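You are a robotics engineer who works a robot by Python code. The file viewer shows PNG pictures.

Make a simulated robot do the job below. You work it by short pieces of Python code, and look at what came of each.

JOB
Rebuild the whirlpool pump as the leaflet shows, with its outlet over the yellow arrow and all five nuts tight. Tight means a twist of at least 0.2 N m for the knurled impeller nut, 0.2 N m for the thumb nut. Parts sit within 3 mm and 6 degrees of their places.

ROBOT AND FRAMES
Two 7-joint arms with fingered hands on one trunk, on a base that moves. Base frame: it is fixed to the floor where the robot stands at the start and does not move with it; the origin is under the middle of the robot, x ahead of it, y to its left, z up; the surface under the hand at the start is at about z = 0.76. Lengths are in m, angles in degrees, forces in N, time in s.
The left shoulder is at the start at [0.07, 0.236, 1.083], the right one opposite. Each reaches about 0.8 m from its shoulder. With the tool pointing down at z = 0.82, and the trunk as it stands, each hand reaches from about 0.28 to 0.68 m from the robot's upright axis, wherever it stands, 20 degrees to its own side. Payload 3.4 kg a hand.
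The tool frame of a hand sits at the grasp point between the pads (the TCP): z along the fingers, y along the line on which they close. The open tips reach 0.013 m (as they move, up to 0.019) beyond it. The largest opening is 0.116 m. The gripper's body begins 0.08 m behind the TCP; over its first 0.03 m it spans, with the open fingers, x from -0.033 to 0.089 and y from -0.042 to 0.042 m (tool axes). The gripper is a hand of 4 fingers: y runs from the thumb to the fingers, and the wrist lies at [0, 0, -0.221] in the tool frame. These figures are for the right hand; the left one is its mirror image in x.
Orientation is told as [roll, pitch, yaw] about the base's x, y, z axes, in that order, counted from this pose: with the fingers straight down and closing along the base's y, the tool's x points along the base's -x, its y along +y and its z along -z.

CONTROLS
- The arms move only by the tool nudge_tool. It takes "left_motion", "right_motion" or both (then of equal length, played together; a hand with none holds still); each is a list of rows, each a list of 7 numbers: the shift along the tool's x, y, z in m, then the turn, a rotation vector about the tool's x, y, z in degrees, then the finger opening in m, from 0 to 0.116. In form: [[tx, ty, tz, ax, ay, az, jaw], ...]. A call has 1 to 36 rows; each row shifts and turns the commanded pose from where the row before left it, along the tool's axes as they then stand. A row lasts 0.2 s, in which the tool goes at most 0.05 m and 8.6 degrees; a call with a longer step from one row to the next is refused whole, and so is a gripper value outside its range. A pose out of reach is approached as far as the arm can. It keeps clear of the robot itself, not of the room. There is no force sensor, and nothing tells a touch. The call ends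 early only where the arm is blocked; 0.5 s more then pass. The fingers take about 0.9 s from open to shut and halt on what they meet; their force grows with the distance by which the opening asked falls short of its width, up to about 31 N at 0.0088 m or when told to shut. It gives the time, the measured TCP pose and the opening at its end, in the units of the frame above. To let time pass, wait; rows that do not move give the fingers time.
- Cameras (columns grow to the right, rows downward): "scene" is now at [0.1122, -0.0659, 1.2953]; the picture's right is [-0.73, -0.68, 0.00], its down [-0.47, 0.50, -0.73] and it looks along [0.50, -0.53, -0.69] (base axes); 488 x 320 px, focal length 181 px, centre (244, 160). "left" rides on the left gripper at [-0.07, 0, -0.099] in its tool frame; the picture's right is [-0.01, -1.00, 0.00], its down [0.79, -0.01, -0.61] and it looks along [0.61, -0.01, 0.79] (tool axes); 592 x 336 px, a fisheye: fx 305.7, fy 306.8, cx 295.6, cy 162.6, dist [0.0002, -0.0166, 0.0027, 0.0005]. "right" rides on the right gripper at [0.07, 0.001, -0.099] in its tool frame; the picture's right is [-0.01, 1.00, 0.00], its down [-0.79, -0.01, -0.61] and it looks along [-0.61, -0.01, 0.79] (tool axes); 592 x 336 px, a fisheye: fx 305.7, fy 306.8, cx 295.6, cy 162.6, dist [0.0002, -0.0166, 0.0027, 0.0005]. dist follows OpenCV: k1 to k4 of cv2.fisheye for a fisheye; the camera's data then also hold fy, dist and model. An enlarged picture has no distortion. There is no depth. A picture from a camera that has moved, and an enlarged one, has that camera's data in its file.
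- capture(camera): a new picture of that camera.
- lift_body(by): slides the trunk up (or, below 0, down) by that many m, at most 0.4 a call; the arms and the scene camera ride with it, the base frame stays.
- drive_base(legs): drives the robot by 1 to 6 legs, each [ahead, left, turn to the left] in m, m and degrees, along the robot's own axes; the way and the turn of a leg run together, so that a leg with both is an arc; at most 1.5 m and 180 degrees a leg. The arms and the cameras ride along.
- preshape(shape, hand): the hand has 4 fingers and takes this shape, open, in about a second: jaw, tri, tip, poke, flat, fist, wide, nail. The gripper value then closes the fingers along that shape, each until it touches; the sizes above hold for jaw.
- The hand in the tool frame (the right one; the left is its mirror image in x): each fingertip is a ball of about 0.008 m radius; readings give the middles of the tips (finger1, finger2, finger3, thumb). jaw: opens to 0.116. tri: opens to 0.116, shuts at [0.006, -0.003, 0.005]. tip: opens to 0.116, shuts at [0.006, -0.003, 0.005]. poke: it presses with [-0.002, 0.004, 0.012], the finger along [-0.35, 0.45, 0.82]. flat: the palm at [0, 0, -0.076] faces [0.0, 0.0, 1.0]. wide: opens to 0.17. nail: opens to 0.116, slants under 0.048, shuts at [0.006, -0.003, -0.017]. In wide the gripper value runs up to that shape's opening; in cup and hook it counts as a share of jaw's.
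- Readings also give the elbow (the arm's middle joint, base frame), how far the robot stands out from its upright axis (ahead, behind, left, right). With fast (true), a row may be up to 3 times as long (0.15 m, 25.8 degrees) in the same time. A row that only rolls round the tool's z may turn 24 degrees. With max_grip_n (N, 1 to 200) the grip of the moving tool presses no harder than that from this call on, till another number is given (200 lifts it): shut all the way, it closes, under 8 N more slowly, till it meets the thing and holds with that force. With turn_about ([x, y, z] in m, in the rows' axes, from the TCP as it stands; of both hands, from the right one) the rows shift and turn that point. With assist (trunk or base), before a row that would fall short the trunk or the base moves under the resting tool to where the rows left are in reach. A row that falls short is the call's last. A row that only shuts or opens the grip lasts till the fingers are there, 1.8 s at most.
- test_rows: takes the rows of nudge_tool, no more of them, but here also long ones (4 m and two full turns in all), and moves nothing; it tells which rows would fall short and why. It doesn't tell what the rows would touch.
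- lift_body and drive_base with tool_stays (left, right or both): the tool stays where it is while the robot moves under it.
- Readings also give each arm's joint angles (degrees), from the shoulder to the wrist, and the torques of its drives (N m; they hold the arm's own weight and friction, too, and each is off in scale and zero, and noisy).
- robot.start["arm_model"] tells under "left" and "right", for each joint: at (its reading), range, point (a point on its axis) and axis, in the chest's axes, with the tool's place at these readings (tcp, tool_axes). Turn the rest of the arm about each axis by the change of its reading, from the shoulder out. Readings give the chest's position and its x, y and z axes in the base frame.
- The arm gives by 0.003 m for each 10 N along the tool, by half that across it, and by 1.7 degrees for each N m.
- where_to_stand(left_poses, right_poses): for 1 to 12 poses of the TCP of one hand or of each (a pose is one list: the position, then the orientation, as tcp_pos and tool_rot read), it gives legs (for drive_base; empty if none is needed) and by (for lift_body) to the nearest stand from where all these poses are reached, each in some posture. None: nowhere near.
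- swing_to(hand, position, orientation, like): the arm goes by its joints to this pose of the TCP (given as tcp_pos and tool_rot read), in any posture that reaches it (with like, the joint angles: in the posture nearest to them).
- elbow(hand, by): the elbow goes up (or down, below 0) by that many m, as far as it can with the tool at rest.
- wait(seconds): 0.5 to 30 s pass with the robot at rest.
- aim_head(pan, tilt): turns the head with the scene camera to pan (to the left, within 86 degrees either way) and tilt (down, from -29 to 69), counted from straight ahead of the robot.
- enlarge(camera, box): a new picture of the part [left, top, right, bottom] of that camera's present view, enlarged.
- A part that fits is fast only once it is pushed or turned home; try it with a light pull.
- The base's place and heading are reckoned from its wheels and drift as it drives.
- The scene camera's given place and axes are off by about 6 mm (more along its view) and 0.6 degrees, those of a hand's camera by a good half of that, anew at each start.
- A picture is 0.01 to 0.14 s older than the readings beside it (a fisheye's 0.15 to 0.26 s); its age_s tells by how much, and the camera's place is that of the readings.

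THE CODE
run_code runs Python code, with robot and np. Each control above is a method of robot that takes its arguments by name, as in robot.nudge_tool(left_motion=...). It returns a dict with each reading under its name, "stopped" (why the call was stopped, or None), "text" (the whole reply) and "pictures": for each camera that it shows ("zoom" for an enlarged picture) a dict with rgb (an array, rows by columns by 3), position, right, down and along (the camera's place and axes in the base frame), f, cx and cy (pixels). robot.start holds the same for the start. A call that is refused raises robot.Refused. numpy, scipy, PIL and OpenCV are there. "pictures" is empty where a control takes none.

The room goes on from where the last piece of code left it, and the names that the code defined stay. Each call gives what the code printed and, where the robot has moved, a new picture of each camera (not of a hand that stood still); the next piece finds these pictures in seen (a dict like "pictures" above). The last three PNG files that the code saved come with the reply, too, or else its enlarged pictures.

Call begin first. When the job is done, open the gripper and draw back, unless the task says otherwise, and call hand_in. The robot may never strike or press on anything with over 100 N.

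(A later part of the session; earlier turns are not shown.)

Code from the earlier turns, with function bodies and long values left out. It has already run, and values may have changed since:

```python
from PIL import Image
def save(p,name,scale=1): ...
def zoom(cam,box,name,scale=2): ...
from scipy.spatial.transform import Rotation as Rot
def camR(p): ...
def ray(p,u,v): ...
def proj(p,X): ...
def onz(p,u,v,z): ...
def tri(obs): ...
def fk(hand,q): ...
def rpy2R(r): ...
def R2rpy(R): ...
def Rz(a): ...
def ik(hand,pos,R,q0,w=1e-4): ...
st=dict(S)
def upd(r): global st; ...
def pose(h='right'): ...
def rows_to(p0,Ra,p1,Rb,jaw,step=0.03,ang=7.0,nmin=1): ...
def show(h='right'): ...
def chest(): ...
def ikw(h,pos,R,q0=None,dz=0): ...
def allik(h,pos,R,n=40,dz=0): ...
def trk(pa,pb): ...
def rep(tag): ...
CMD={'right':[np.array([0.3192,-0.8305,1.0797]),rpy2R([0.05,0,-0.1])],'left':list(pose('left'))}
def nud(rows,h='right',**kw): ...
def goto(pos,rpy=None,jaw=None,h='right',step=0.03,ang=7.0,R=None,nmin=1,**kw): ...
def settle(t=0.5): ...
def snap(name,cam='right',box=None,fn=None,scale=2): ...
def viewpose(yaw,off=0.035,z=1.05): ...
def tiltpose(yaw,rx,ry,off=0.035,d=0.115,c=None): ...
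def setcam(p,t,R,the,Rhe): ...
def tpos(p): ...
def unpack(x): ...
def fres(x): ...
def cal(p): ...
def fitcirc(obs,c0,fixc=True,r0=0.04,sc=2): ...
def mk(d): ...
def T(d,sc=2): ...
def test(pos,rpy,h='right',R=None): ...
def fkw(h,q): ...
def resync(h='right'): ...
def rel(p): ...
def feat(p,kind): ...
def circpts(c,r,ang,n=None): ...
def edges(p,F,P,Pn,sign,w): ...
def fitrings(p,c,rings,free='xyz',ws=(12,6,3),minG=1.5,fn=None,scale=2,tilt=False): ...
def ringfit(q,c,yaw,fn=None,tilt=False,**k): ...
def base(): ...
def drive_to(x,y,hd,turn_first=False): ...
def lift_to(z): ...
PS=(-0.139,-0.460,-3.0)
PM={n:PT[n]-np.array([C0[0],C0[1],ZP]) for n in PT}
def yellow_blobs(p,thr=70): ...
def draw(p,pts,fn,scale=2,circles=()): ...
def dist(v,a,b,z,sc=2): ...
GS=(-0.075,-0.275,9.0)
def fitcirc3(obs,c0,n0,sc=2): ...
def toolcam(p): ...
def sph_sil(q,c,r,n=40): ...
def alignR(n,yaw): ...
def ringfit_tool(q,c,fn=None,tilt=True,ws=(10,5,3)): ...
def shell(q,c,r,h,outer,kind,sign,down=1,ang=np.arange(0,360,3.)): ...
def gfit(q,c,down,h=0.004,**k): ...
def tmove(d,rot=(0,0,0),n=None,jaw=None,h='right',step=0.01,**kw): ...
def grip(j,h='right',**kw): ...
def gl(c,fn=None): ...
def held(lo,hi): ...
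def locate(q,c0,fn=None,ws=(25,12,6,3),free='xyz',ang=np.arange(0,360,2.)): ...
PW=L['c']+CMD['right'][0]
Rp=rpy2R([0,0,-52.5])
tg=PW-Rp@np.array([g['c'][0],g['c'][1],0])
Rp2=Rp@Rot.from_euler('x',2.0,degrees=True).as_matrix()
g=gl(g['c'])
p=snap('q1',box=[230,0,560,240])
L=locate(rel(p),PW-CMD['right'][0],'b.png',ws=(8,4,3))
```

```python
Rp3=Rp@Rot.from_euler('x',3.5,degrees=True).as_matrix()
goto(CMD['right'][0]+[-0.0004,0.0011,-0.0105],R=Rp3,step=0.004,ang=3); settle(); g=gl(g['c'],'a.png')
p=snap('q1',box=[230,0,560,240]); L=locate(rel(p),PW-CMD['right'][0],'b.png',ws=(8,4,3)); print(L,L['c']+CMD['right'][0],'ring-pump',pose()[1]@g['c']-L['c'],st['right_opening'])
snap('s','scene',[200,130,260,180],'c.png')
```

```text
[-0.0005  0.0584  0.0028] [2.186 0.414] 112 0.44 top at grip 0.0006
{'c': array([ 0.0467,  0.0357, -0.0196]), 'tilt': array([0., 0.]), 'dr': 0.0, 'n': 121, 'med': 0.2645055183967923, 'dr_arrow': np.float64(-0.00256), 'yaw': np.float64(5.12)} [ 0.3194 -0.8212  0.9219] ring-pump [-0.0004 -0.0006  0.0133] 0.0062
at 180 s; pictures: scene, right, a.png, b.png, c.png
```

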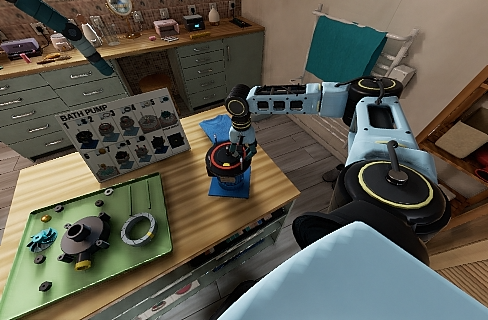

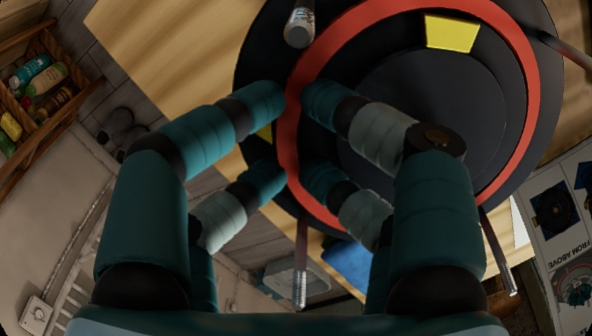

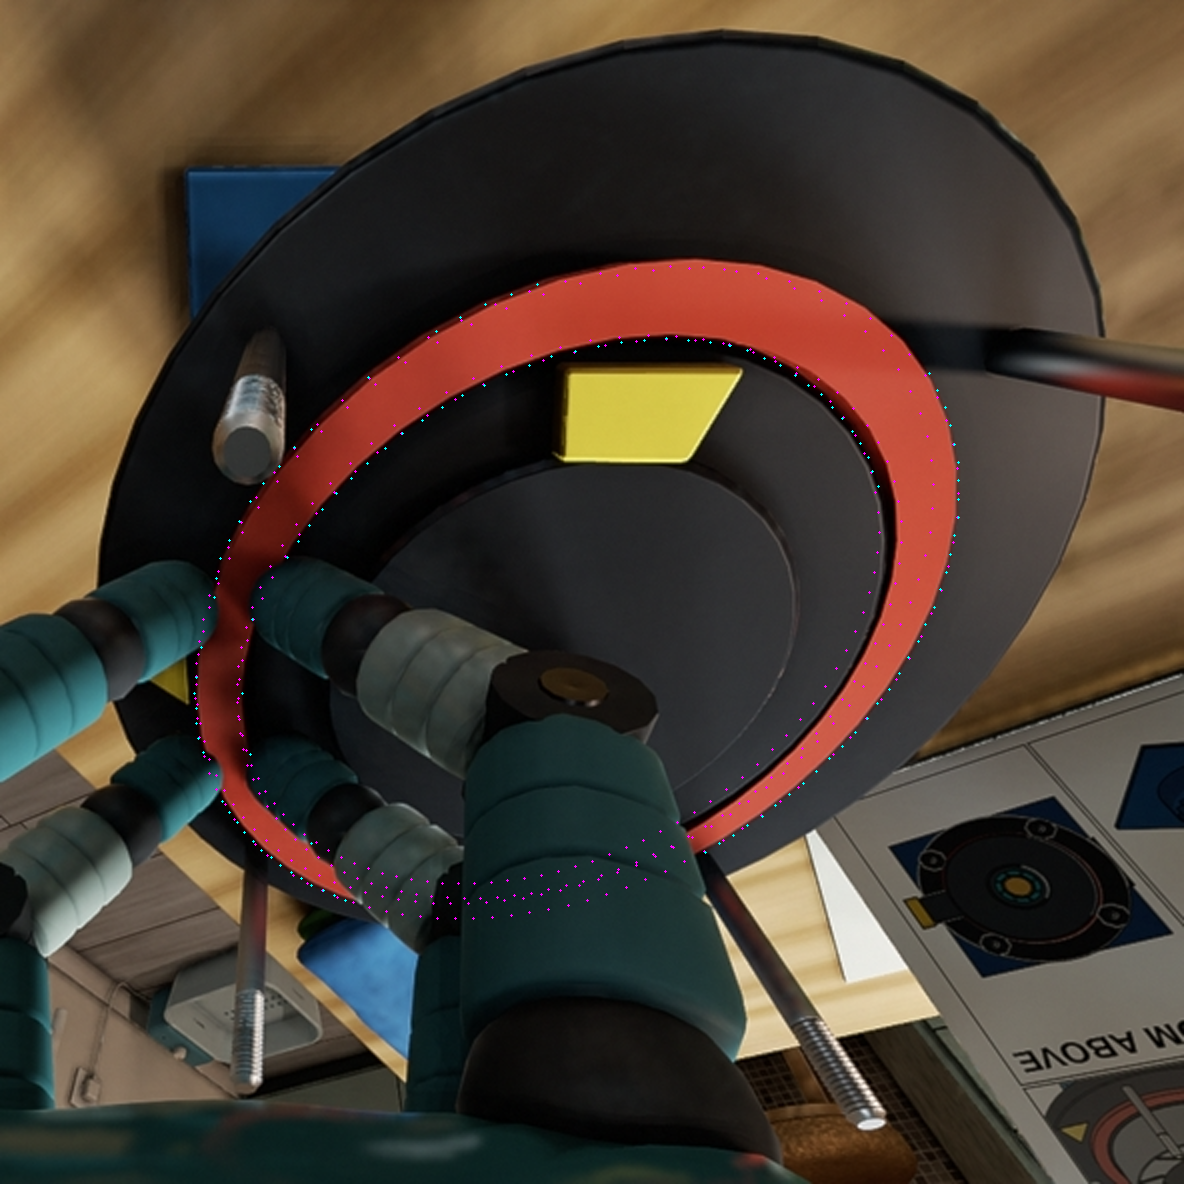

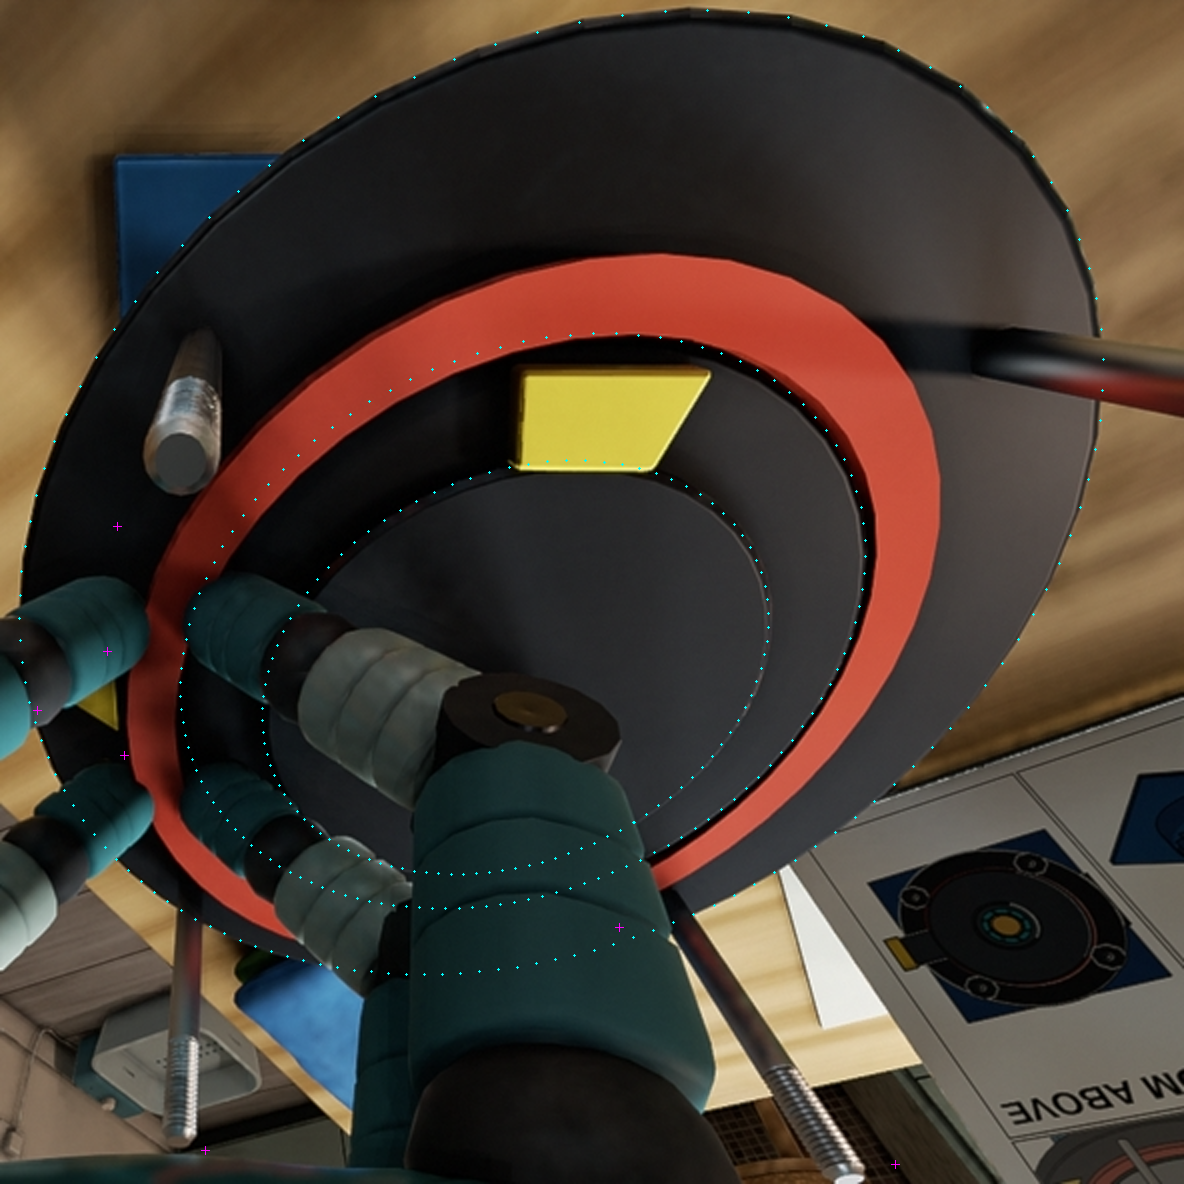

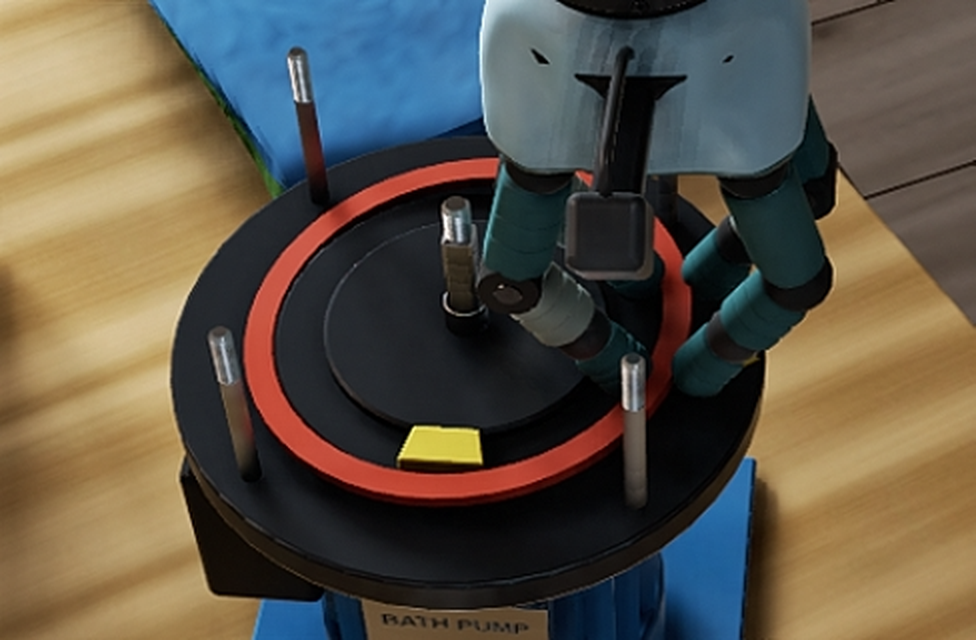

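```python
grip(0.014)
goto(CMD['right'][0]+[0,0,0.075],R=Rp,step=0.012)
goto(np.array([PW[0],PW[1],1.04])+Rz(-52.5)@[-0.02,0,0],-52.5,jaw=0.116); settle()
p=snap('q2',box=[160,0,430,250]); q=rel(p); L=locate(q,PW-CMD['right'][0]); print(L); 
G=gfit(q,L['c']+[0,0,0.0045],-1,0.0045,tilt=True,ws=(10,5,2.5),fn='a.png'); print(G,G['c']-L['c'])
snap('s','scene',[200,130,260,180],'b.png')
```

```text
opening 0.0129 [[0.0197, 0.0143, 0.0043], [-0.0183, 0.0143, 0.0041], [-0.0188, -0.0133, 0.004], [0.0174, -0.0147, 0.0051]]
{'c': array([ 0.0124, -0.0149, -0.1174]), 'tilt': array([0., 0.]), 'dr': 0.0, 'n': 143, 'med': 0.24668405837377927, 'dr_arrow': np.float64(-7e-05), 'yaw': np.float64(0.03)}
{'c': array([ 0.0111, -0.0144, -0.1076]), 'tilt': array([ 0.3186, -0.0345]), 'dr': 0.0, 'n': 191, 'med': 0.3846211219351725} [-0.0013  0.0005  0.0098]
at 186 s; pictures: scene, right, a.png, b.png
```

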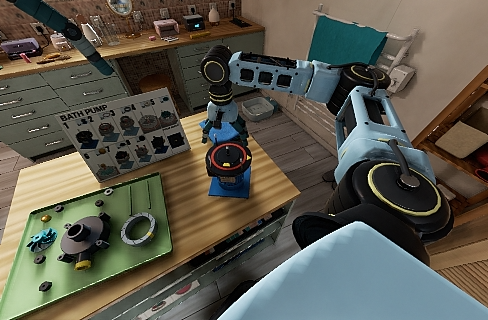

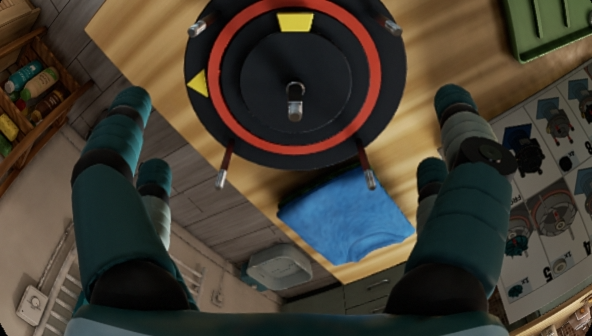

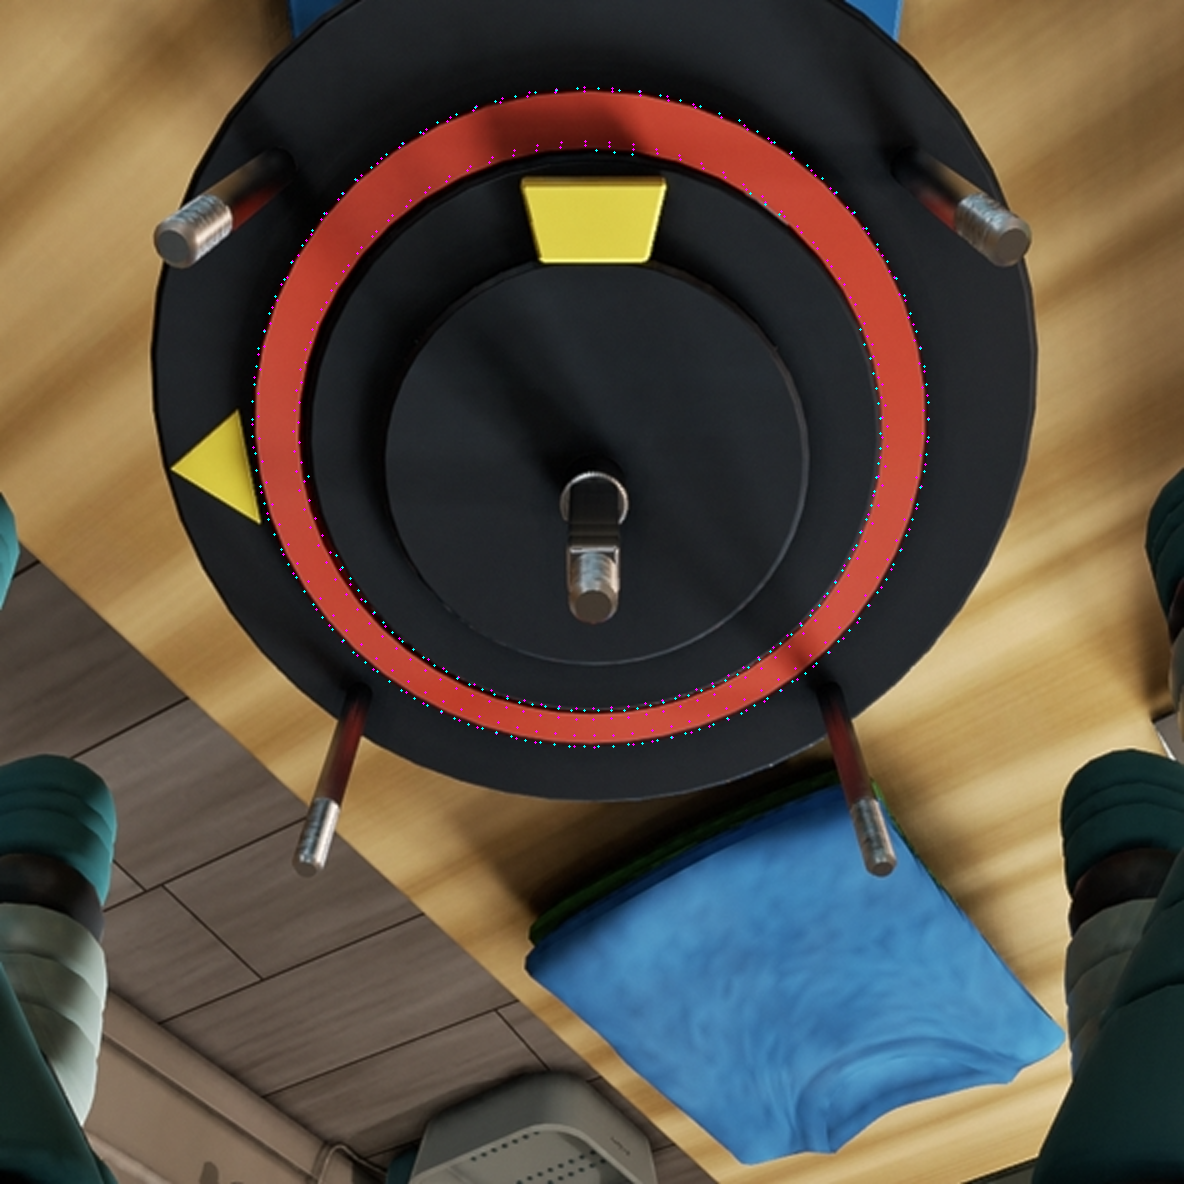

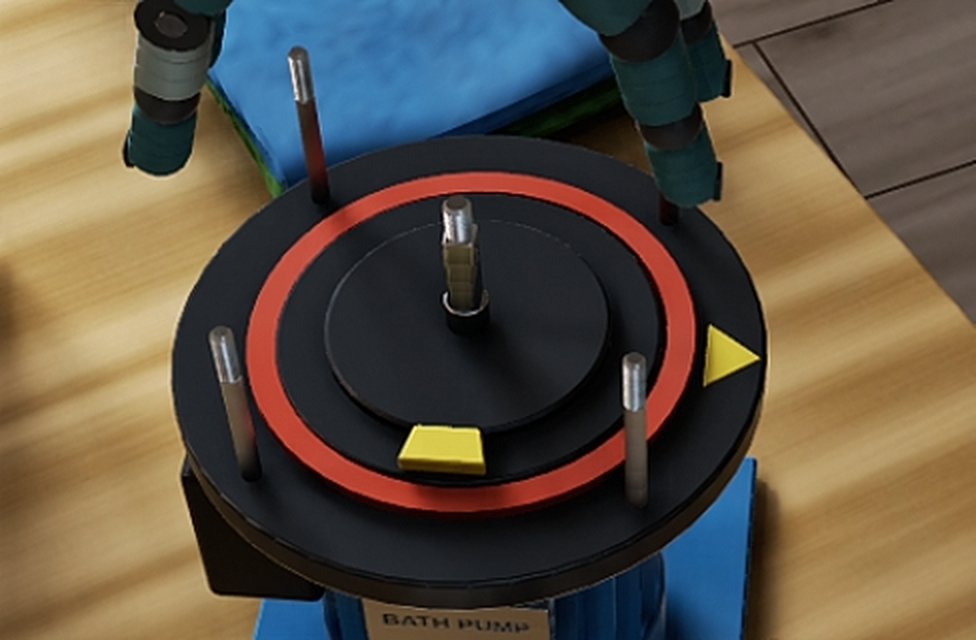

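```python
def leftpose(cam,az,pitch):
    z=Rz(az)@np.array([np.cos(np.radians(pitch)),0,-np.sin(np.radians(pitch))]); x=np.array([0,0,1.])-z*z[2]; x/=np.linalg.norm(x); R=np.stack([x,np.cross(z,x),z],1)
    return np.array(cam)-R@np.array([-0.07,0,-0.099]),R
print(st['left_tcp_pos'],st['left_joint angles'],st['left_elbow'])
tp,RL=leftpose([0.25,-0.46,0.965],-79,28); print(tp,R2rpy(RL))
sols=allik('left',tp,RL,n=40)
for q_,el,m in sols[:10]: print(q_.round(),el,round(m))
p0,Ra=CMD['left']; rows=rows_to(p0,Ra,tp,RL,0.116); print(len(rows)); print(robot.test_rows(left_motion=rows)['text'])
```

```text
[0.3136, -0.5231, 1.3329] [130.7, -10.4, -92.7, 35.9, -56.4, 115.4, -36.9] [0.1381, -0.3147, 1.4112]
[ 0.2729 -0.5781  0.9803] [ -0.  62. 101.]
[  80.   35. -108.  113.   41.  -11.  -56.] [ 0.1862 -0.1041  1.1889] 31
[  72.   36. -100.  113.   54.  -16.  -75.] [ 0.1749 -0.0974  1.1608] 31
[ 55.  37. -82. 113.  62. -27. -93.] [ 0.1474 -0.0953  1.1069] 31
[  35.   31.  -60.  113.   61.  -41. -107.] [ 0.1028 -0.1148  1.0436] 31
[  35.   31.  -60.  113.   61.  -41. -107.] [ 0.1029 -0.1148  1.0436] 31
[  53.   36.  -80.  113. -118.   27.   86.] [ 0.1446 -0.0958  1.1022] 31
[  46.   35.  -72.  113. -118.   33.   80.] [ 0.1286 -0.1008  1.0774] 31
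[  31.   29.  -56.  113. -120.   44.   70.] [ 0.0923 -0.1223  1.0316] 31
[  29.   27.  -54.  113. -120.   46.   69.] [ 0.0856 -0.1275  1.0246] 31
[  27.   26.  -52.  113. -121.   47.   68.] [ 0.0813 -0.1311  1.0202] 31
17
every row is in reach
left fingertips at the last pose, as now bent (base frame): [[0.204, -0.586, 0.961], [0.208, -0.603, 0.994], [0.337, -0.578, 0.994], [0.334, -0.561, 0.961]]
at 186 s; pictures: scene
```

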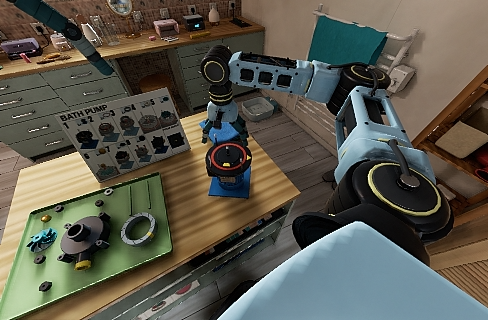

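```python
def rob2w(p,R):
    b=base(); return Rz(b[2])@np.array(p)+[b[0],b[1],st['chest position'][2]],Rz(b[2])@R
def w2rob(p,R):
    b=base(); return Rz(-b[2])@(np.array(p)-[b[0],b[1],st['chest position'][2]]),Rz(-b[2])@R
LV=w2rob(tp,RL); LP=(LV[0]+[-0.06,0.18,0.22],LV[1]); print(LV[0],LP[0])
def left_view(dz=0):
    p,R=rob2w(*LV); goto(p+[0,0,dz],R=R,h='left',step=0.04); settle()
def left_park():
    p,R=rob2w(*LP); goto(p,R=R,h='left',step=0.04)
def lz(X,half,fn='b.png',scale=2,flip=True,name='L'):
    c=snap('Lc','left'); uv=proj(c,X)[0]; d=np.linalg.norm(np.array(X)-c['position']); w=max(half/d*306,26)
    p=snap(name,'left',[uv[0]-w,uv[1]-w,uv[0]+w,uv[1]+w])
    if fn: Image.fromarray(p['rgb'][::-1,::-1] if flip else p['rgb']).resize((int(592*scale),)*2,Image.LANCZOS).save(fn)
    return p
def sz(X,half,fn='c.png',scale=2,name='S'):
    c=snap('Sc','scene'); uv=proj(c,X)[0]; d=(np.array(X)-c['position'])@c['along']; w=half/d*181
    return snap(name,'scene',[uv[0]-w,uv[1]-w*0.65,uv[0]+w,uv[1]+w*0.65],fn,scale)
left_park(); show('left'); left_view(); show('left')
lz(PW+[0,0,0.02],0.10,'a.png')
```

```text
[ 0.4168 -0.0998 -0.2592] [ 0.3568  0.0802 -0.0392]
t 190.5 left [0.2193, -0.3952, 1.1993] [0.3, 62.1, 101.1] open 0.1159 q [114.3, 85.7, -100.0, 141.6, -50.2, 39.9, 58.9] tq [6.74, -2.39, 4.95, -0.45, 0.29, -0.59, 0.02] elb [0.0023, 0.0446, 1.2586]
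t 193.8 left [0.2686, -0.5768, 0.9823] [0.1, 62.1, 101.1] open 0.1159 q [74.5, 36.9, -102.8, 114.4, -131.1, 14.3, 112.0] tq [11.35, -0.37, 5.94, 2.56, -0.06, -0.71, -0.01] elb [0.1772, -0.0972, 1.1732]
at 194 s; pictures: scene, left, a.png
```

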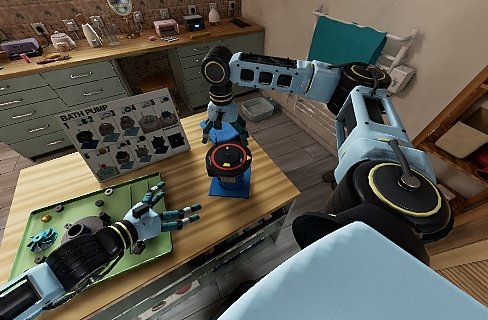

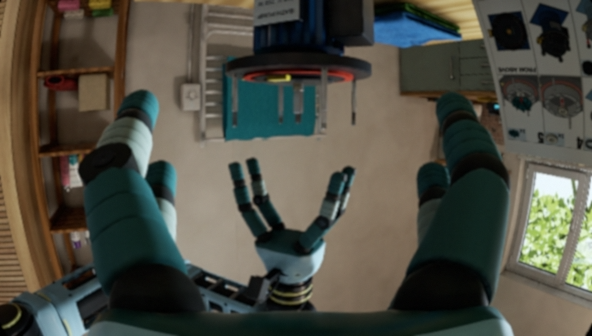

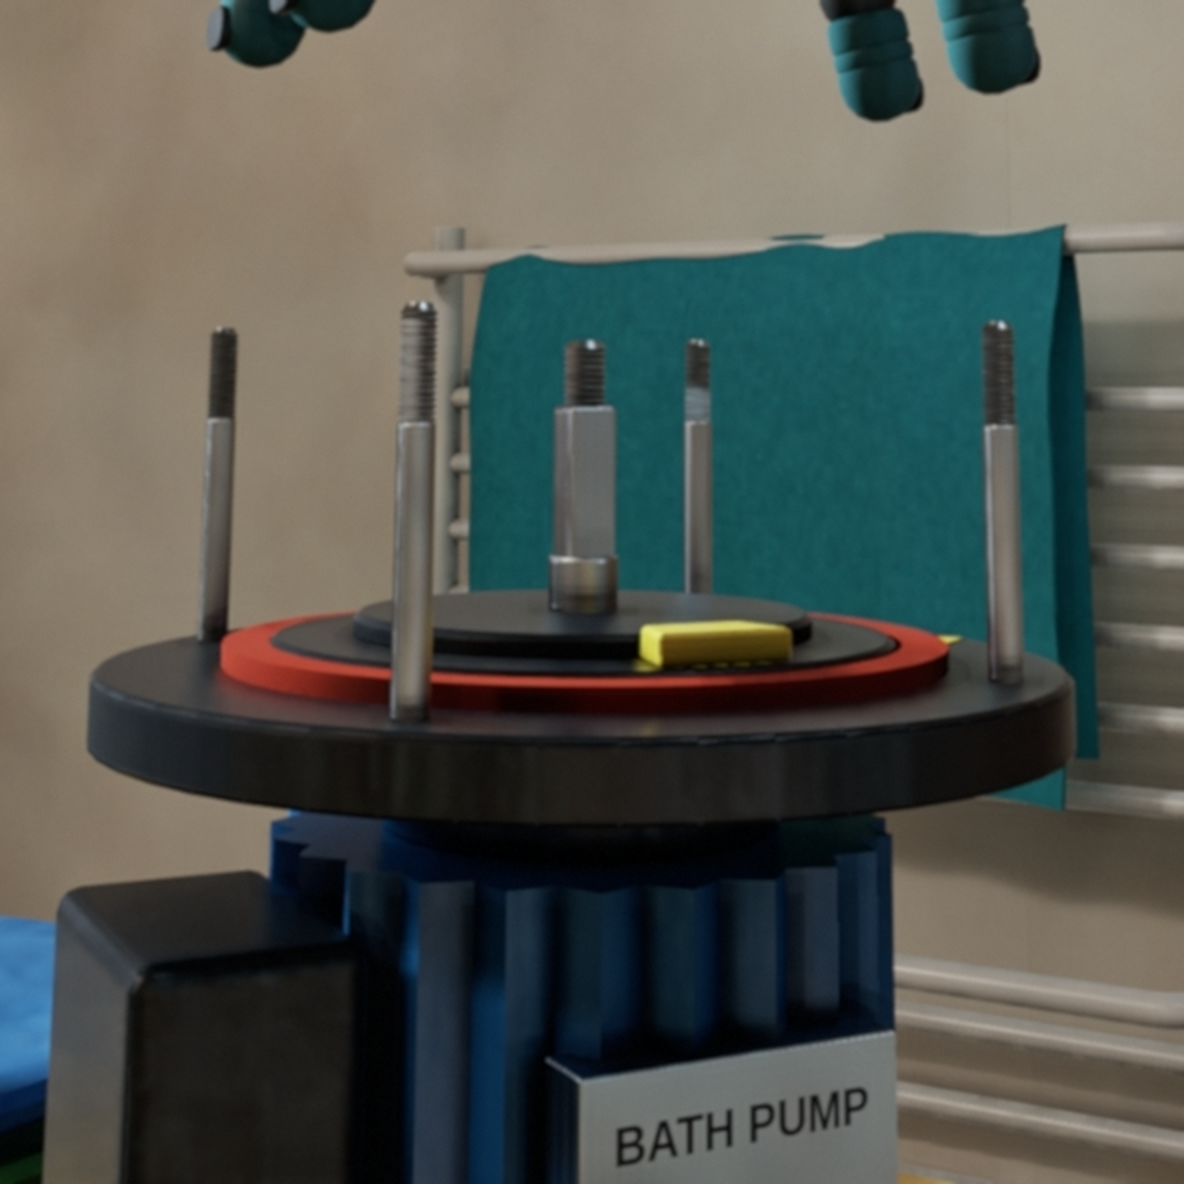

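```python
lz(PW+[0,0,0.045],0.02,'a.png',1.5)
goto([0.36,-0.76,1.06],-35); left_park()
drive_to(*GS); lift_to(1.10); show()
DC=np.array([0.4025,-0.4435,0.798])
goto(DC+[-0.02,0,0.12],0); settle(); show()
p=snap('d0',box=[160,0,430,250]); q=rel(p)
def dfit(q,c,yaw,down=-1,**k):
    a=np.arange(0,360,3.); c=np.array(c,float)
    o=shell(q,c,0.056,0.035,True,'green',1,down)[:1]; i=shell(q,c,0.0427,0.035,False,'green',-1,down)[:1]
    return fitrings(q,c,o+i,minG=4,**k)
D0=dfit(q,DC-CMD['right'][0],0,fn='b.png',ws=(15,8,3)); print(D0,D0['c']+CMD['right'][0]); print(yellow_blobs(q))
```

```text
base [-0.0755 -0.2731  9.    ]
t 203.8 right [0.4727, -0.4658, 0.9148] [-0.1, 0.1, -23.2] open 0.1155 q [89.4, 53.2, -82.8, 91.5, 89.7, -96.6, -19.6] tq [11.7, -0.4, 6.53, -0.84, 0.04, -0.03, 0.02] elb [0.2441, -0.6708, 1.1041]
t 206.1 right [0.3815, -0.4444, 0.9176] [-0.1, 0.1, -0.1] open 0.1155 q [87.7, 61.6, -80.3, 115.3, 92.2, -97.5, -27.1] tq [9.68, 0.09, 6.12, -0.98, -0.01, 0.02, 0.01] elb [0.2181, -0.6971, 1.1024]
{'c': array([ 0.0197,  0.0002, -0.1208]), 'tilt': array([0., 0.]), 'dr': 0.0, 'n': 126, 'med': 0.21897309801014136} [ 0.4022 -0.4433  0.7972]
[(array([250.8478,  96.7407]), np.int32(1130))]
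at 206 s; pictures: scene, right, left, a.png, b.png
```

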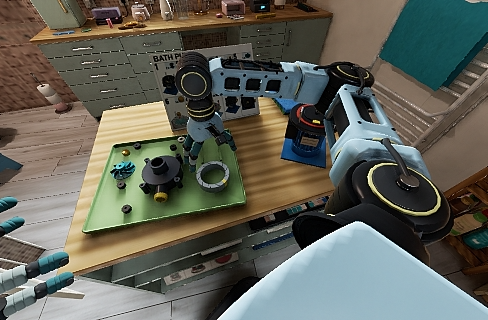

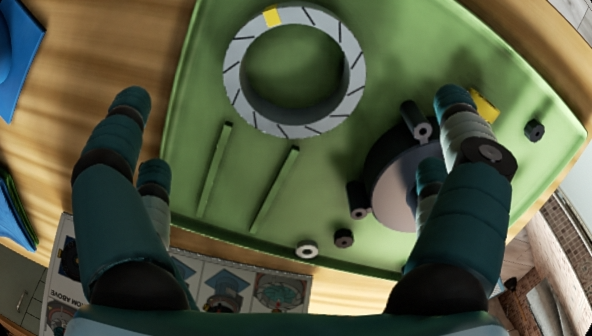

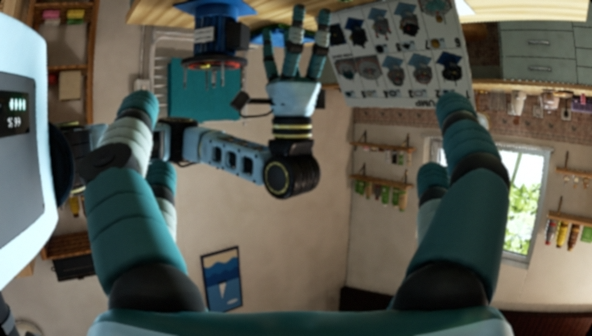

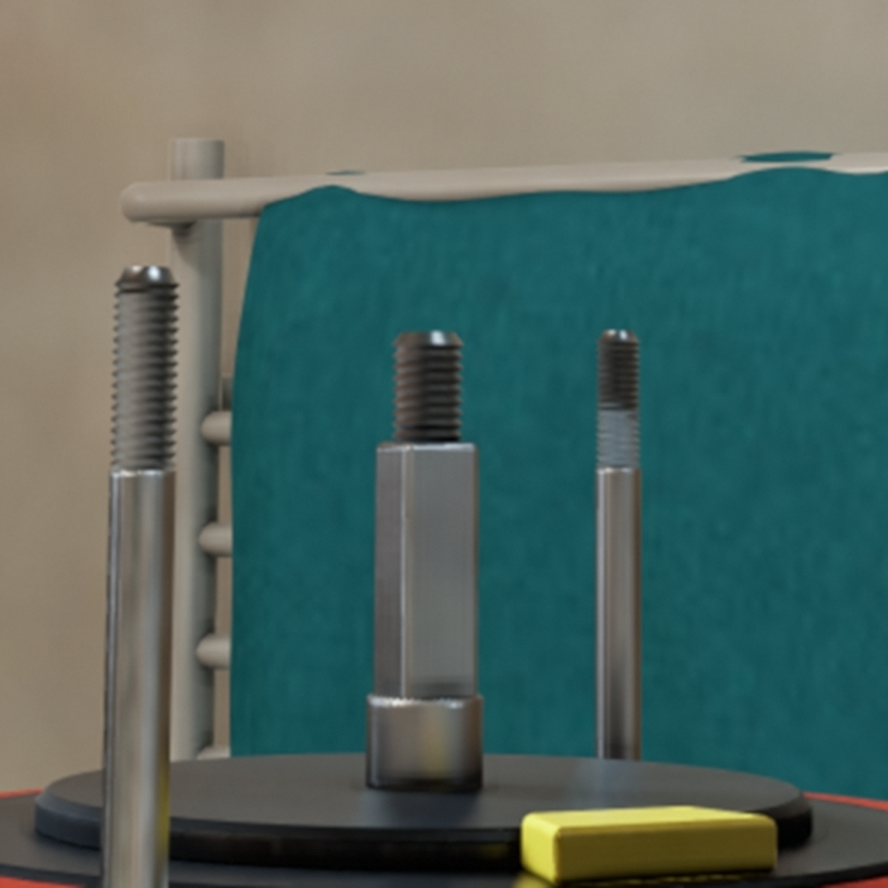

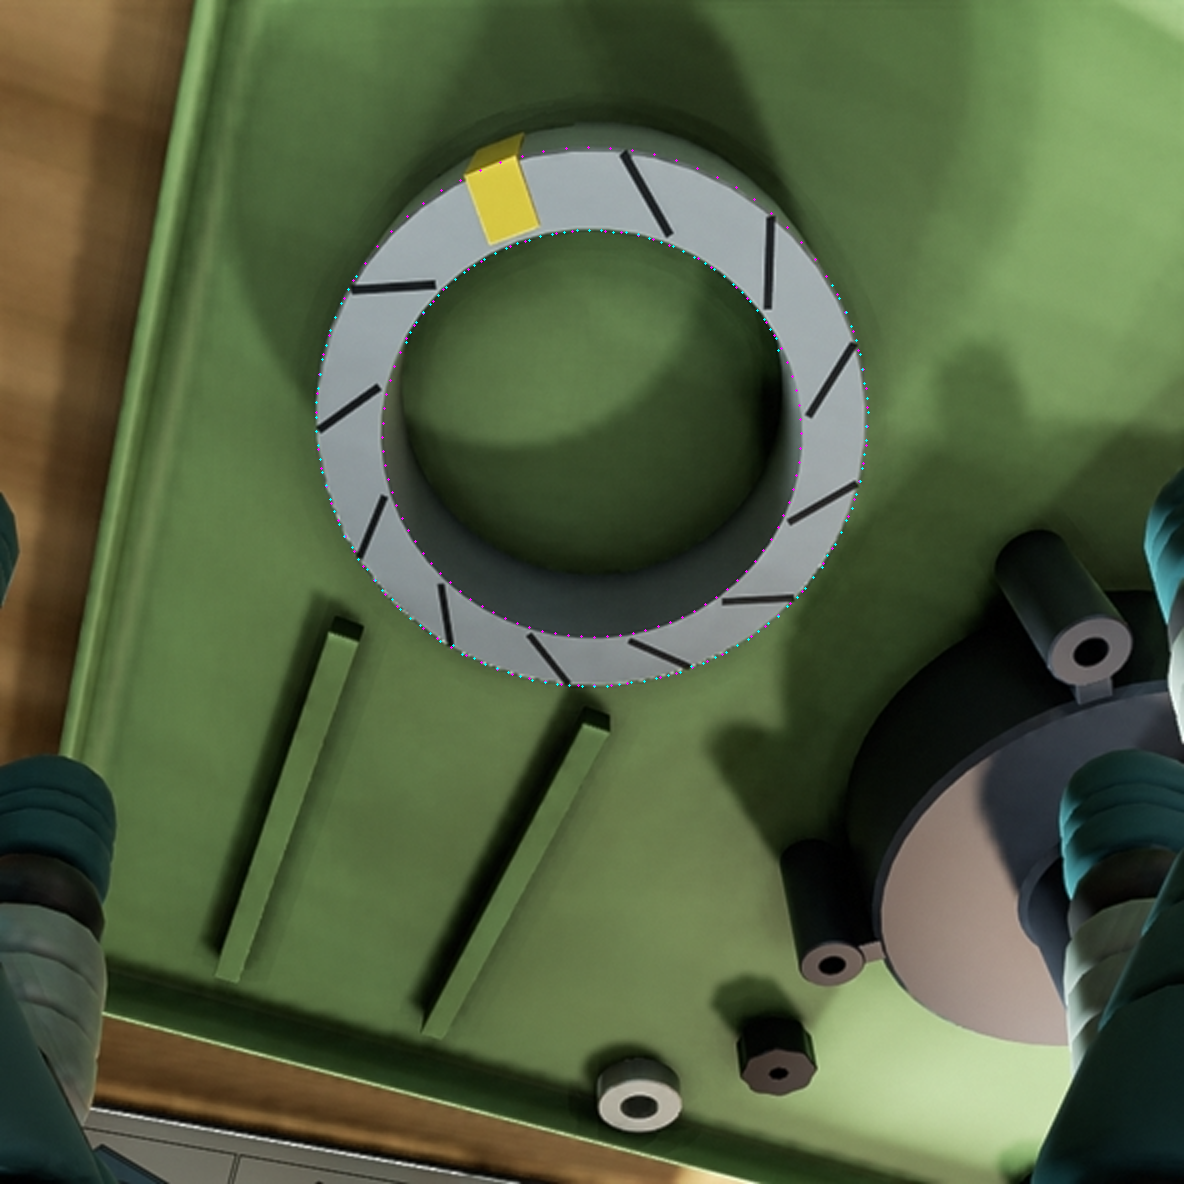

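```python
DC=D0['c']+CMD['right'][0]
m=np.mean([onz(q,u/2,v/2,D0['c'][2]) for u,v in [(466,175),(517,157),(539,227),(491,244)]],0)-D0['c']; maz=np.degrees(np.arctan2(m[1],m[0])); print(maz,np.hypot(*m[:2]))
dyaw=(maz+180+180)%360-180
goto(DC+[0,0,0.03],dyaw); settle()
p=snap('d1',box=[130,0,460,260]); q=rel(p); D1=dfit(q,DC-CMD['right'][0],0,fn='a.png',ws=(10,5,3)); print(D1,D1['c']+CMD['right'][0]); show()
```

```text
-162.178799897613 0.04996948861241806
{'c': array([-0.0001,  0.001 , -0.03  ]), 'tilt': array([0., 0.]), 'dr': 0.0, 'n': 129, 'med': 0.24741024847842946} [ 0.402  -0.4423  0.7972]
t 208.0 right [0.4017, -0.4439, 0.8278] [0.0, 0.1, 18.0] open 0.1155 q [78.0, 59.4, -85.9, 109.7, 82.1, -86.1, -48.6] tq [9.98, 1.47, 6.23, -0.08, -0.02, 0.02, -0.01] elb [0.2228, -0.691, 1.0762]
at 208 s; pictures: scene, right, a.png
```

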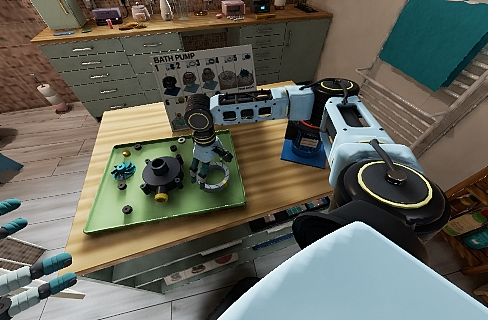

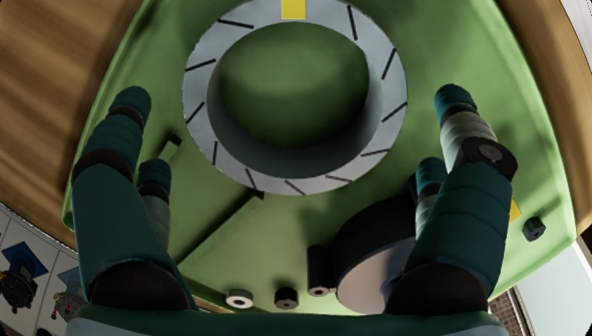

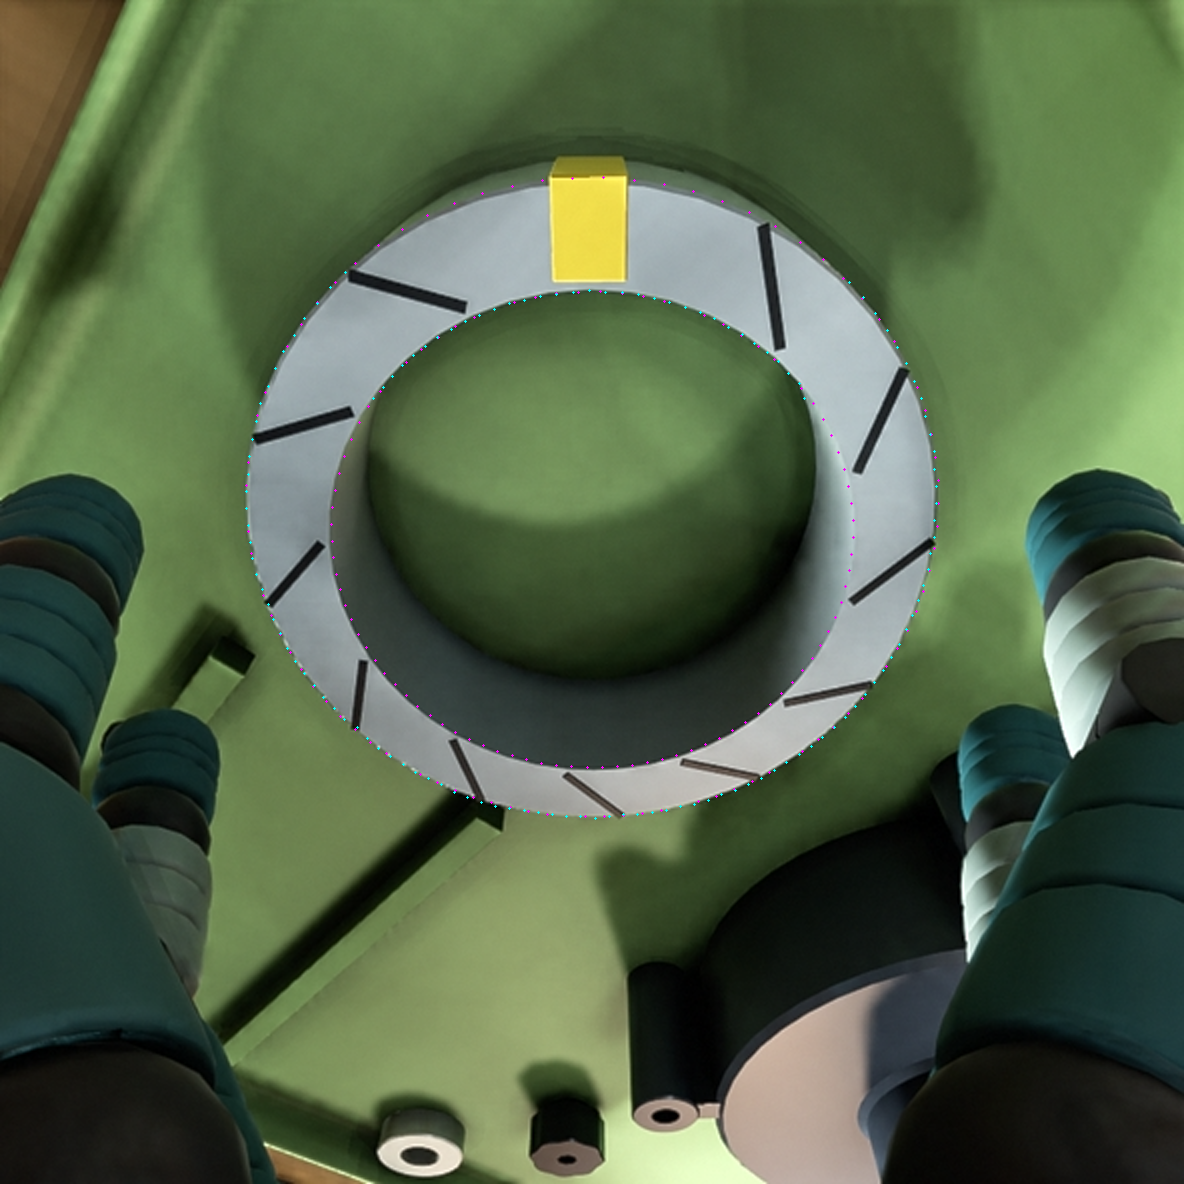

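```python
DC=D1['c']+CMD['right'][0]
goto([DC[0],DC[1],0.790],step=0.01); settle()
grip(0.0,max_grip_n=12)
def dl(c,fn=None):
    p=snap('d2',box=[120,0,470,270]); q=toolcam(p); c=np.array(c,float)
    o=shell(q,c,0.056,0.035,True,'gray',0,1)[:1]; i=shell(q,c,0.0427,0.035,False,'gray',0,1)
    rings=o+[(0.0427,0,np.r_[-45:45:3.,130:230:3.],'gray',0)]
    g=fitrings(q,c,rings,minG=4,ws=(8,4,2.5),tilt=True,fn=fn); print(g['c'],g['tilt'],g['n'],round(g['med'],2),st['right_opening']); return g
g=dl([0,0,-0.007])
tmove([0,0,-0.02],step=0.006); settle(); g=dl(g['c']); settle(4); g=dl(g['c'],'a.png')
```

```text
opening 0.1049 [[0.0186, 0.0589, 0.0047], [-0.0184, 0.0593, 0.005], [-0.0182, -0.0589, 0.0053], [0.019, -0.0583, 0.0053]]
[-0.0001  0.0001 -0.0067] [ 0.1511 -0.656 ] 140 0.46 0.1049
[-0.0002  0.     -0.0065] [-0.0266 -0.6151] 138 0.57 0.1047
[-0.0004  0.0003 -0.0062] [ 0.2299 -0.0154] 141 0.58 0.1053
at 217 s; pictures: scene, right, a.png
```

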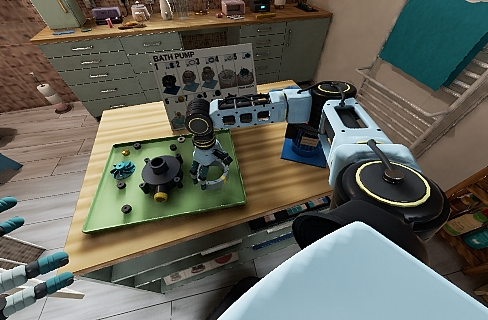

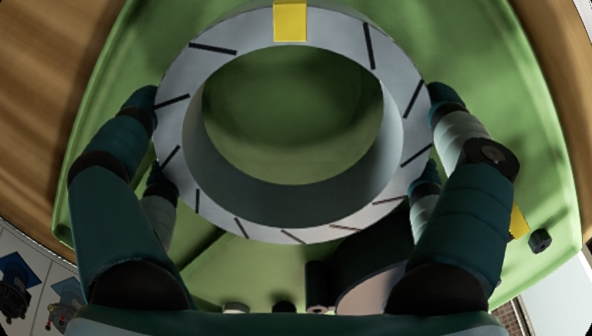

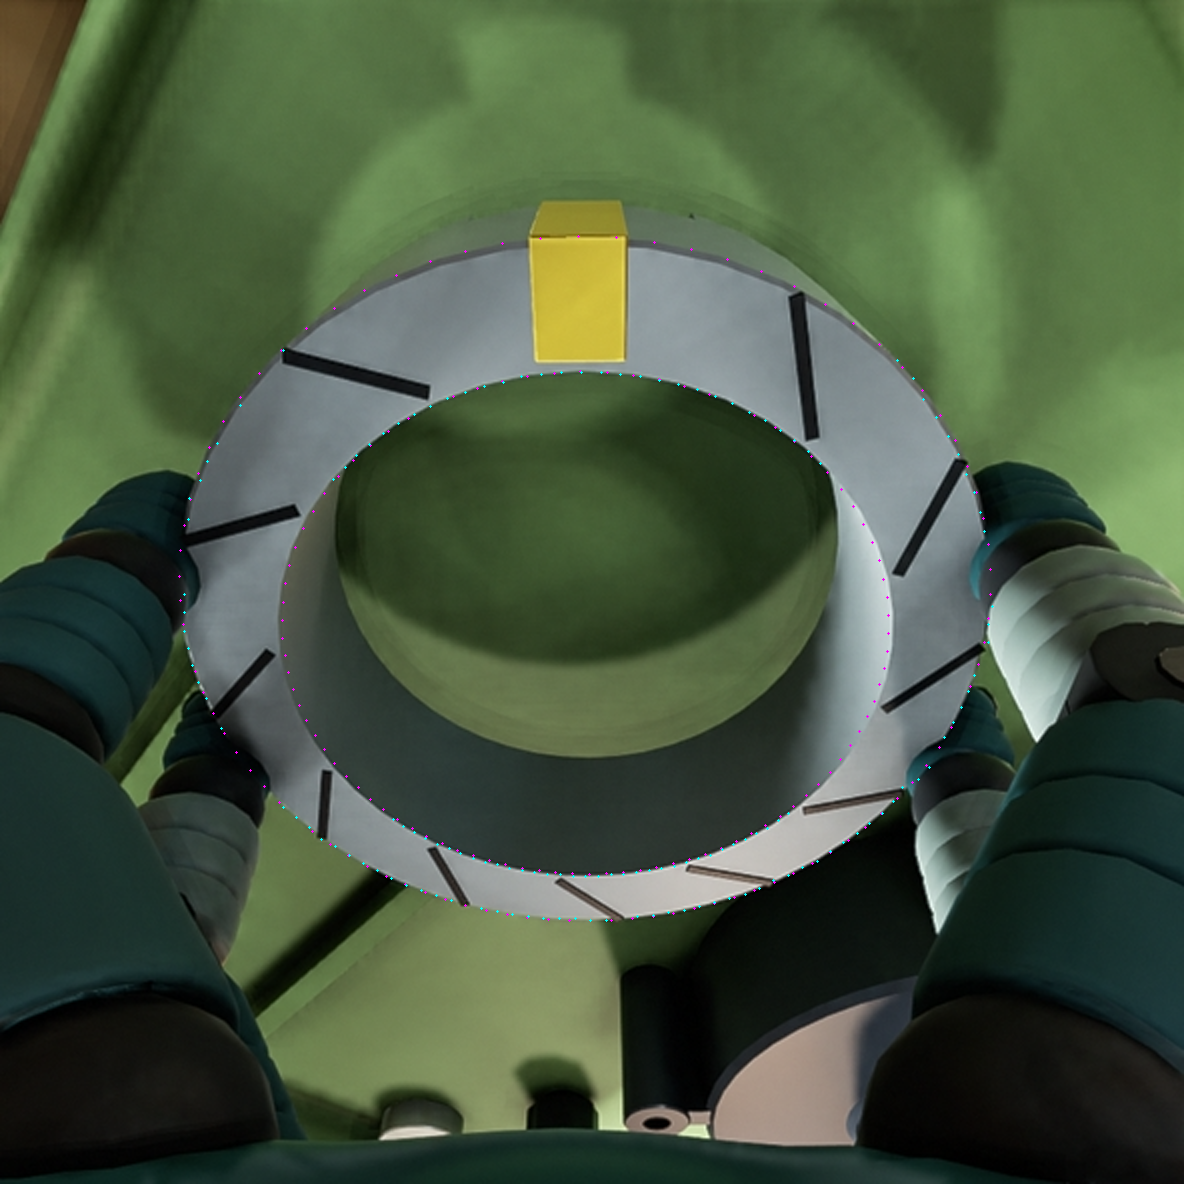

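```python
goto([0.42,-0.47,0.87],0,step=0.012); held(0.1,0.11)
goto([0.44,-0.50,0.92],-35,step=0.012); held(0.1,0.11)
lift_to(1.24); held(0.1,0.11)
drive_to(*PS); held(0.1,0.11); g=dl(g['c']); show()
goto([PW[0],PW[1],1.04],-52.5,step=0.012); settle(); g=dl(g['c'])
p=snap('q1',box=[160,0,430,200]); L=locate(rel(p),PW-CMD['right'][0],'a.png'); print(L,L['c']+CMD['right'][0])
```

```text
base [-0.1411 -0.4597 -3.1   ]
[-0.0004  0.0007 -0.0059] [ 0.2672 -0.368 ] 144 0.58 0.1062
t 225.6 right [0.3194, -0.7877, 1.0556] [-0.1, 0.1, -46.7] open 0.1062 q [84.3, 62.6, -76.0, 101.3, 89.1, -99.1, -7.7] tq [10.53, 0.53, 6.72, -0.74, -0.01, 0.01, -0.01] elb [0.0587, -0.9367, 1.2313]
[-0.0004  0.0007 -0.0058] [ 0.3292 -0.3551] 145 0.54 0.1062
{'c': array([ 0.0015,  0.0024, -0.1179]), 'tilt': array([0., 0.]), 'dr': 0.0, 'n': 110, 'med': 0.26487391113105574, 'yaw': 0.0} [ 0.3209 -0.8199  0.9221]
at 228 s; pictures: scene, right, left, a.png
```

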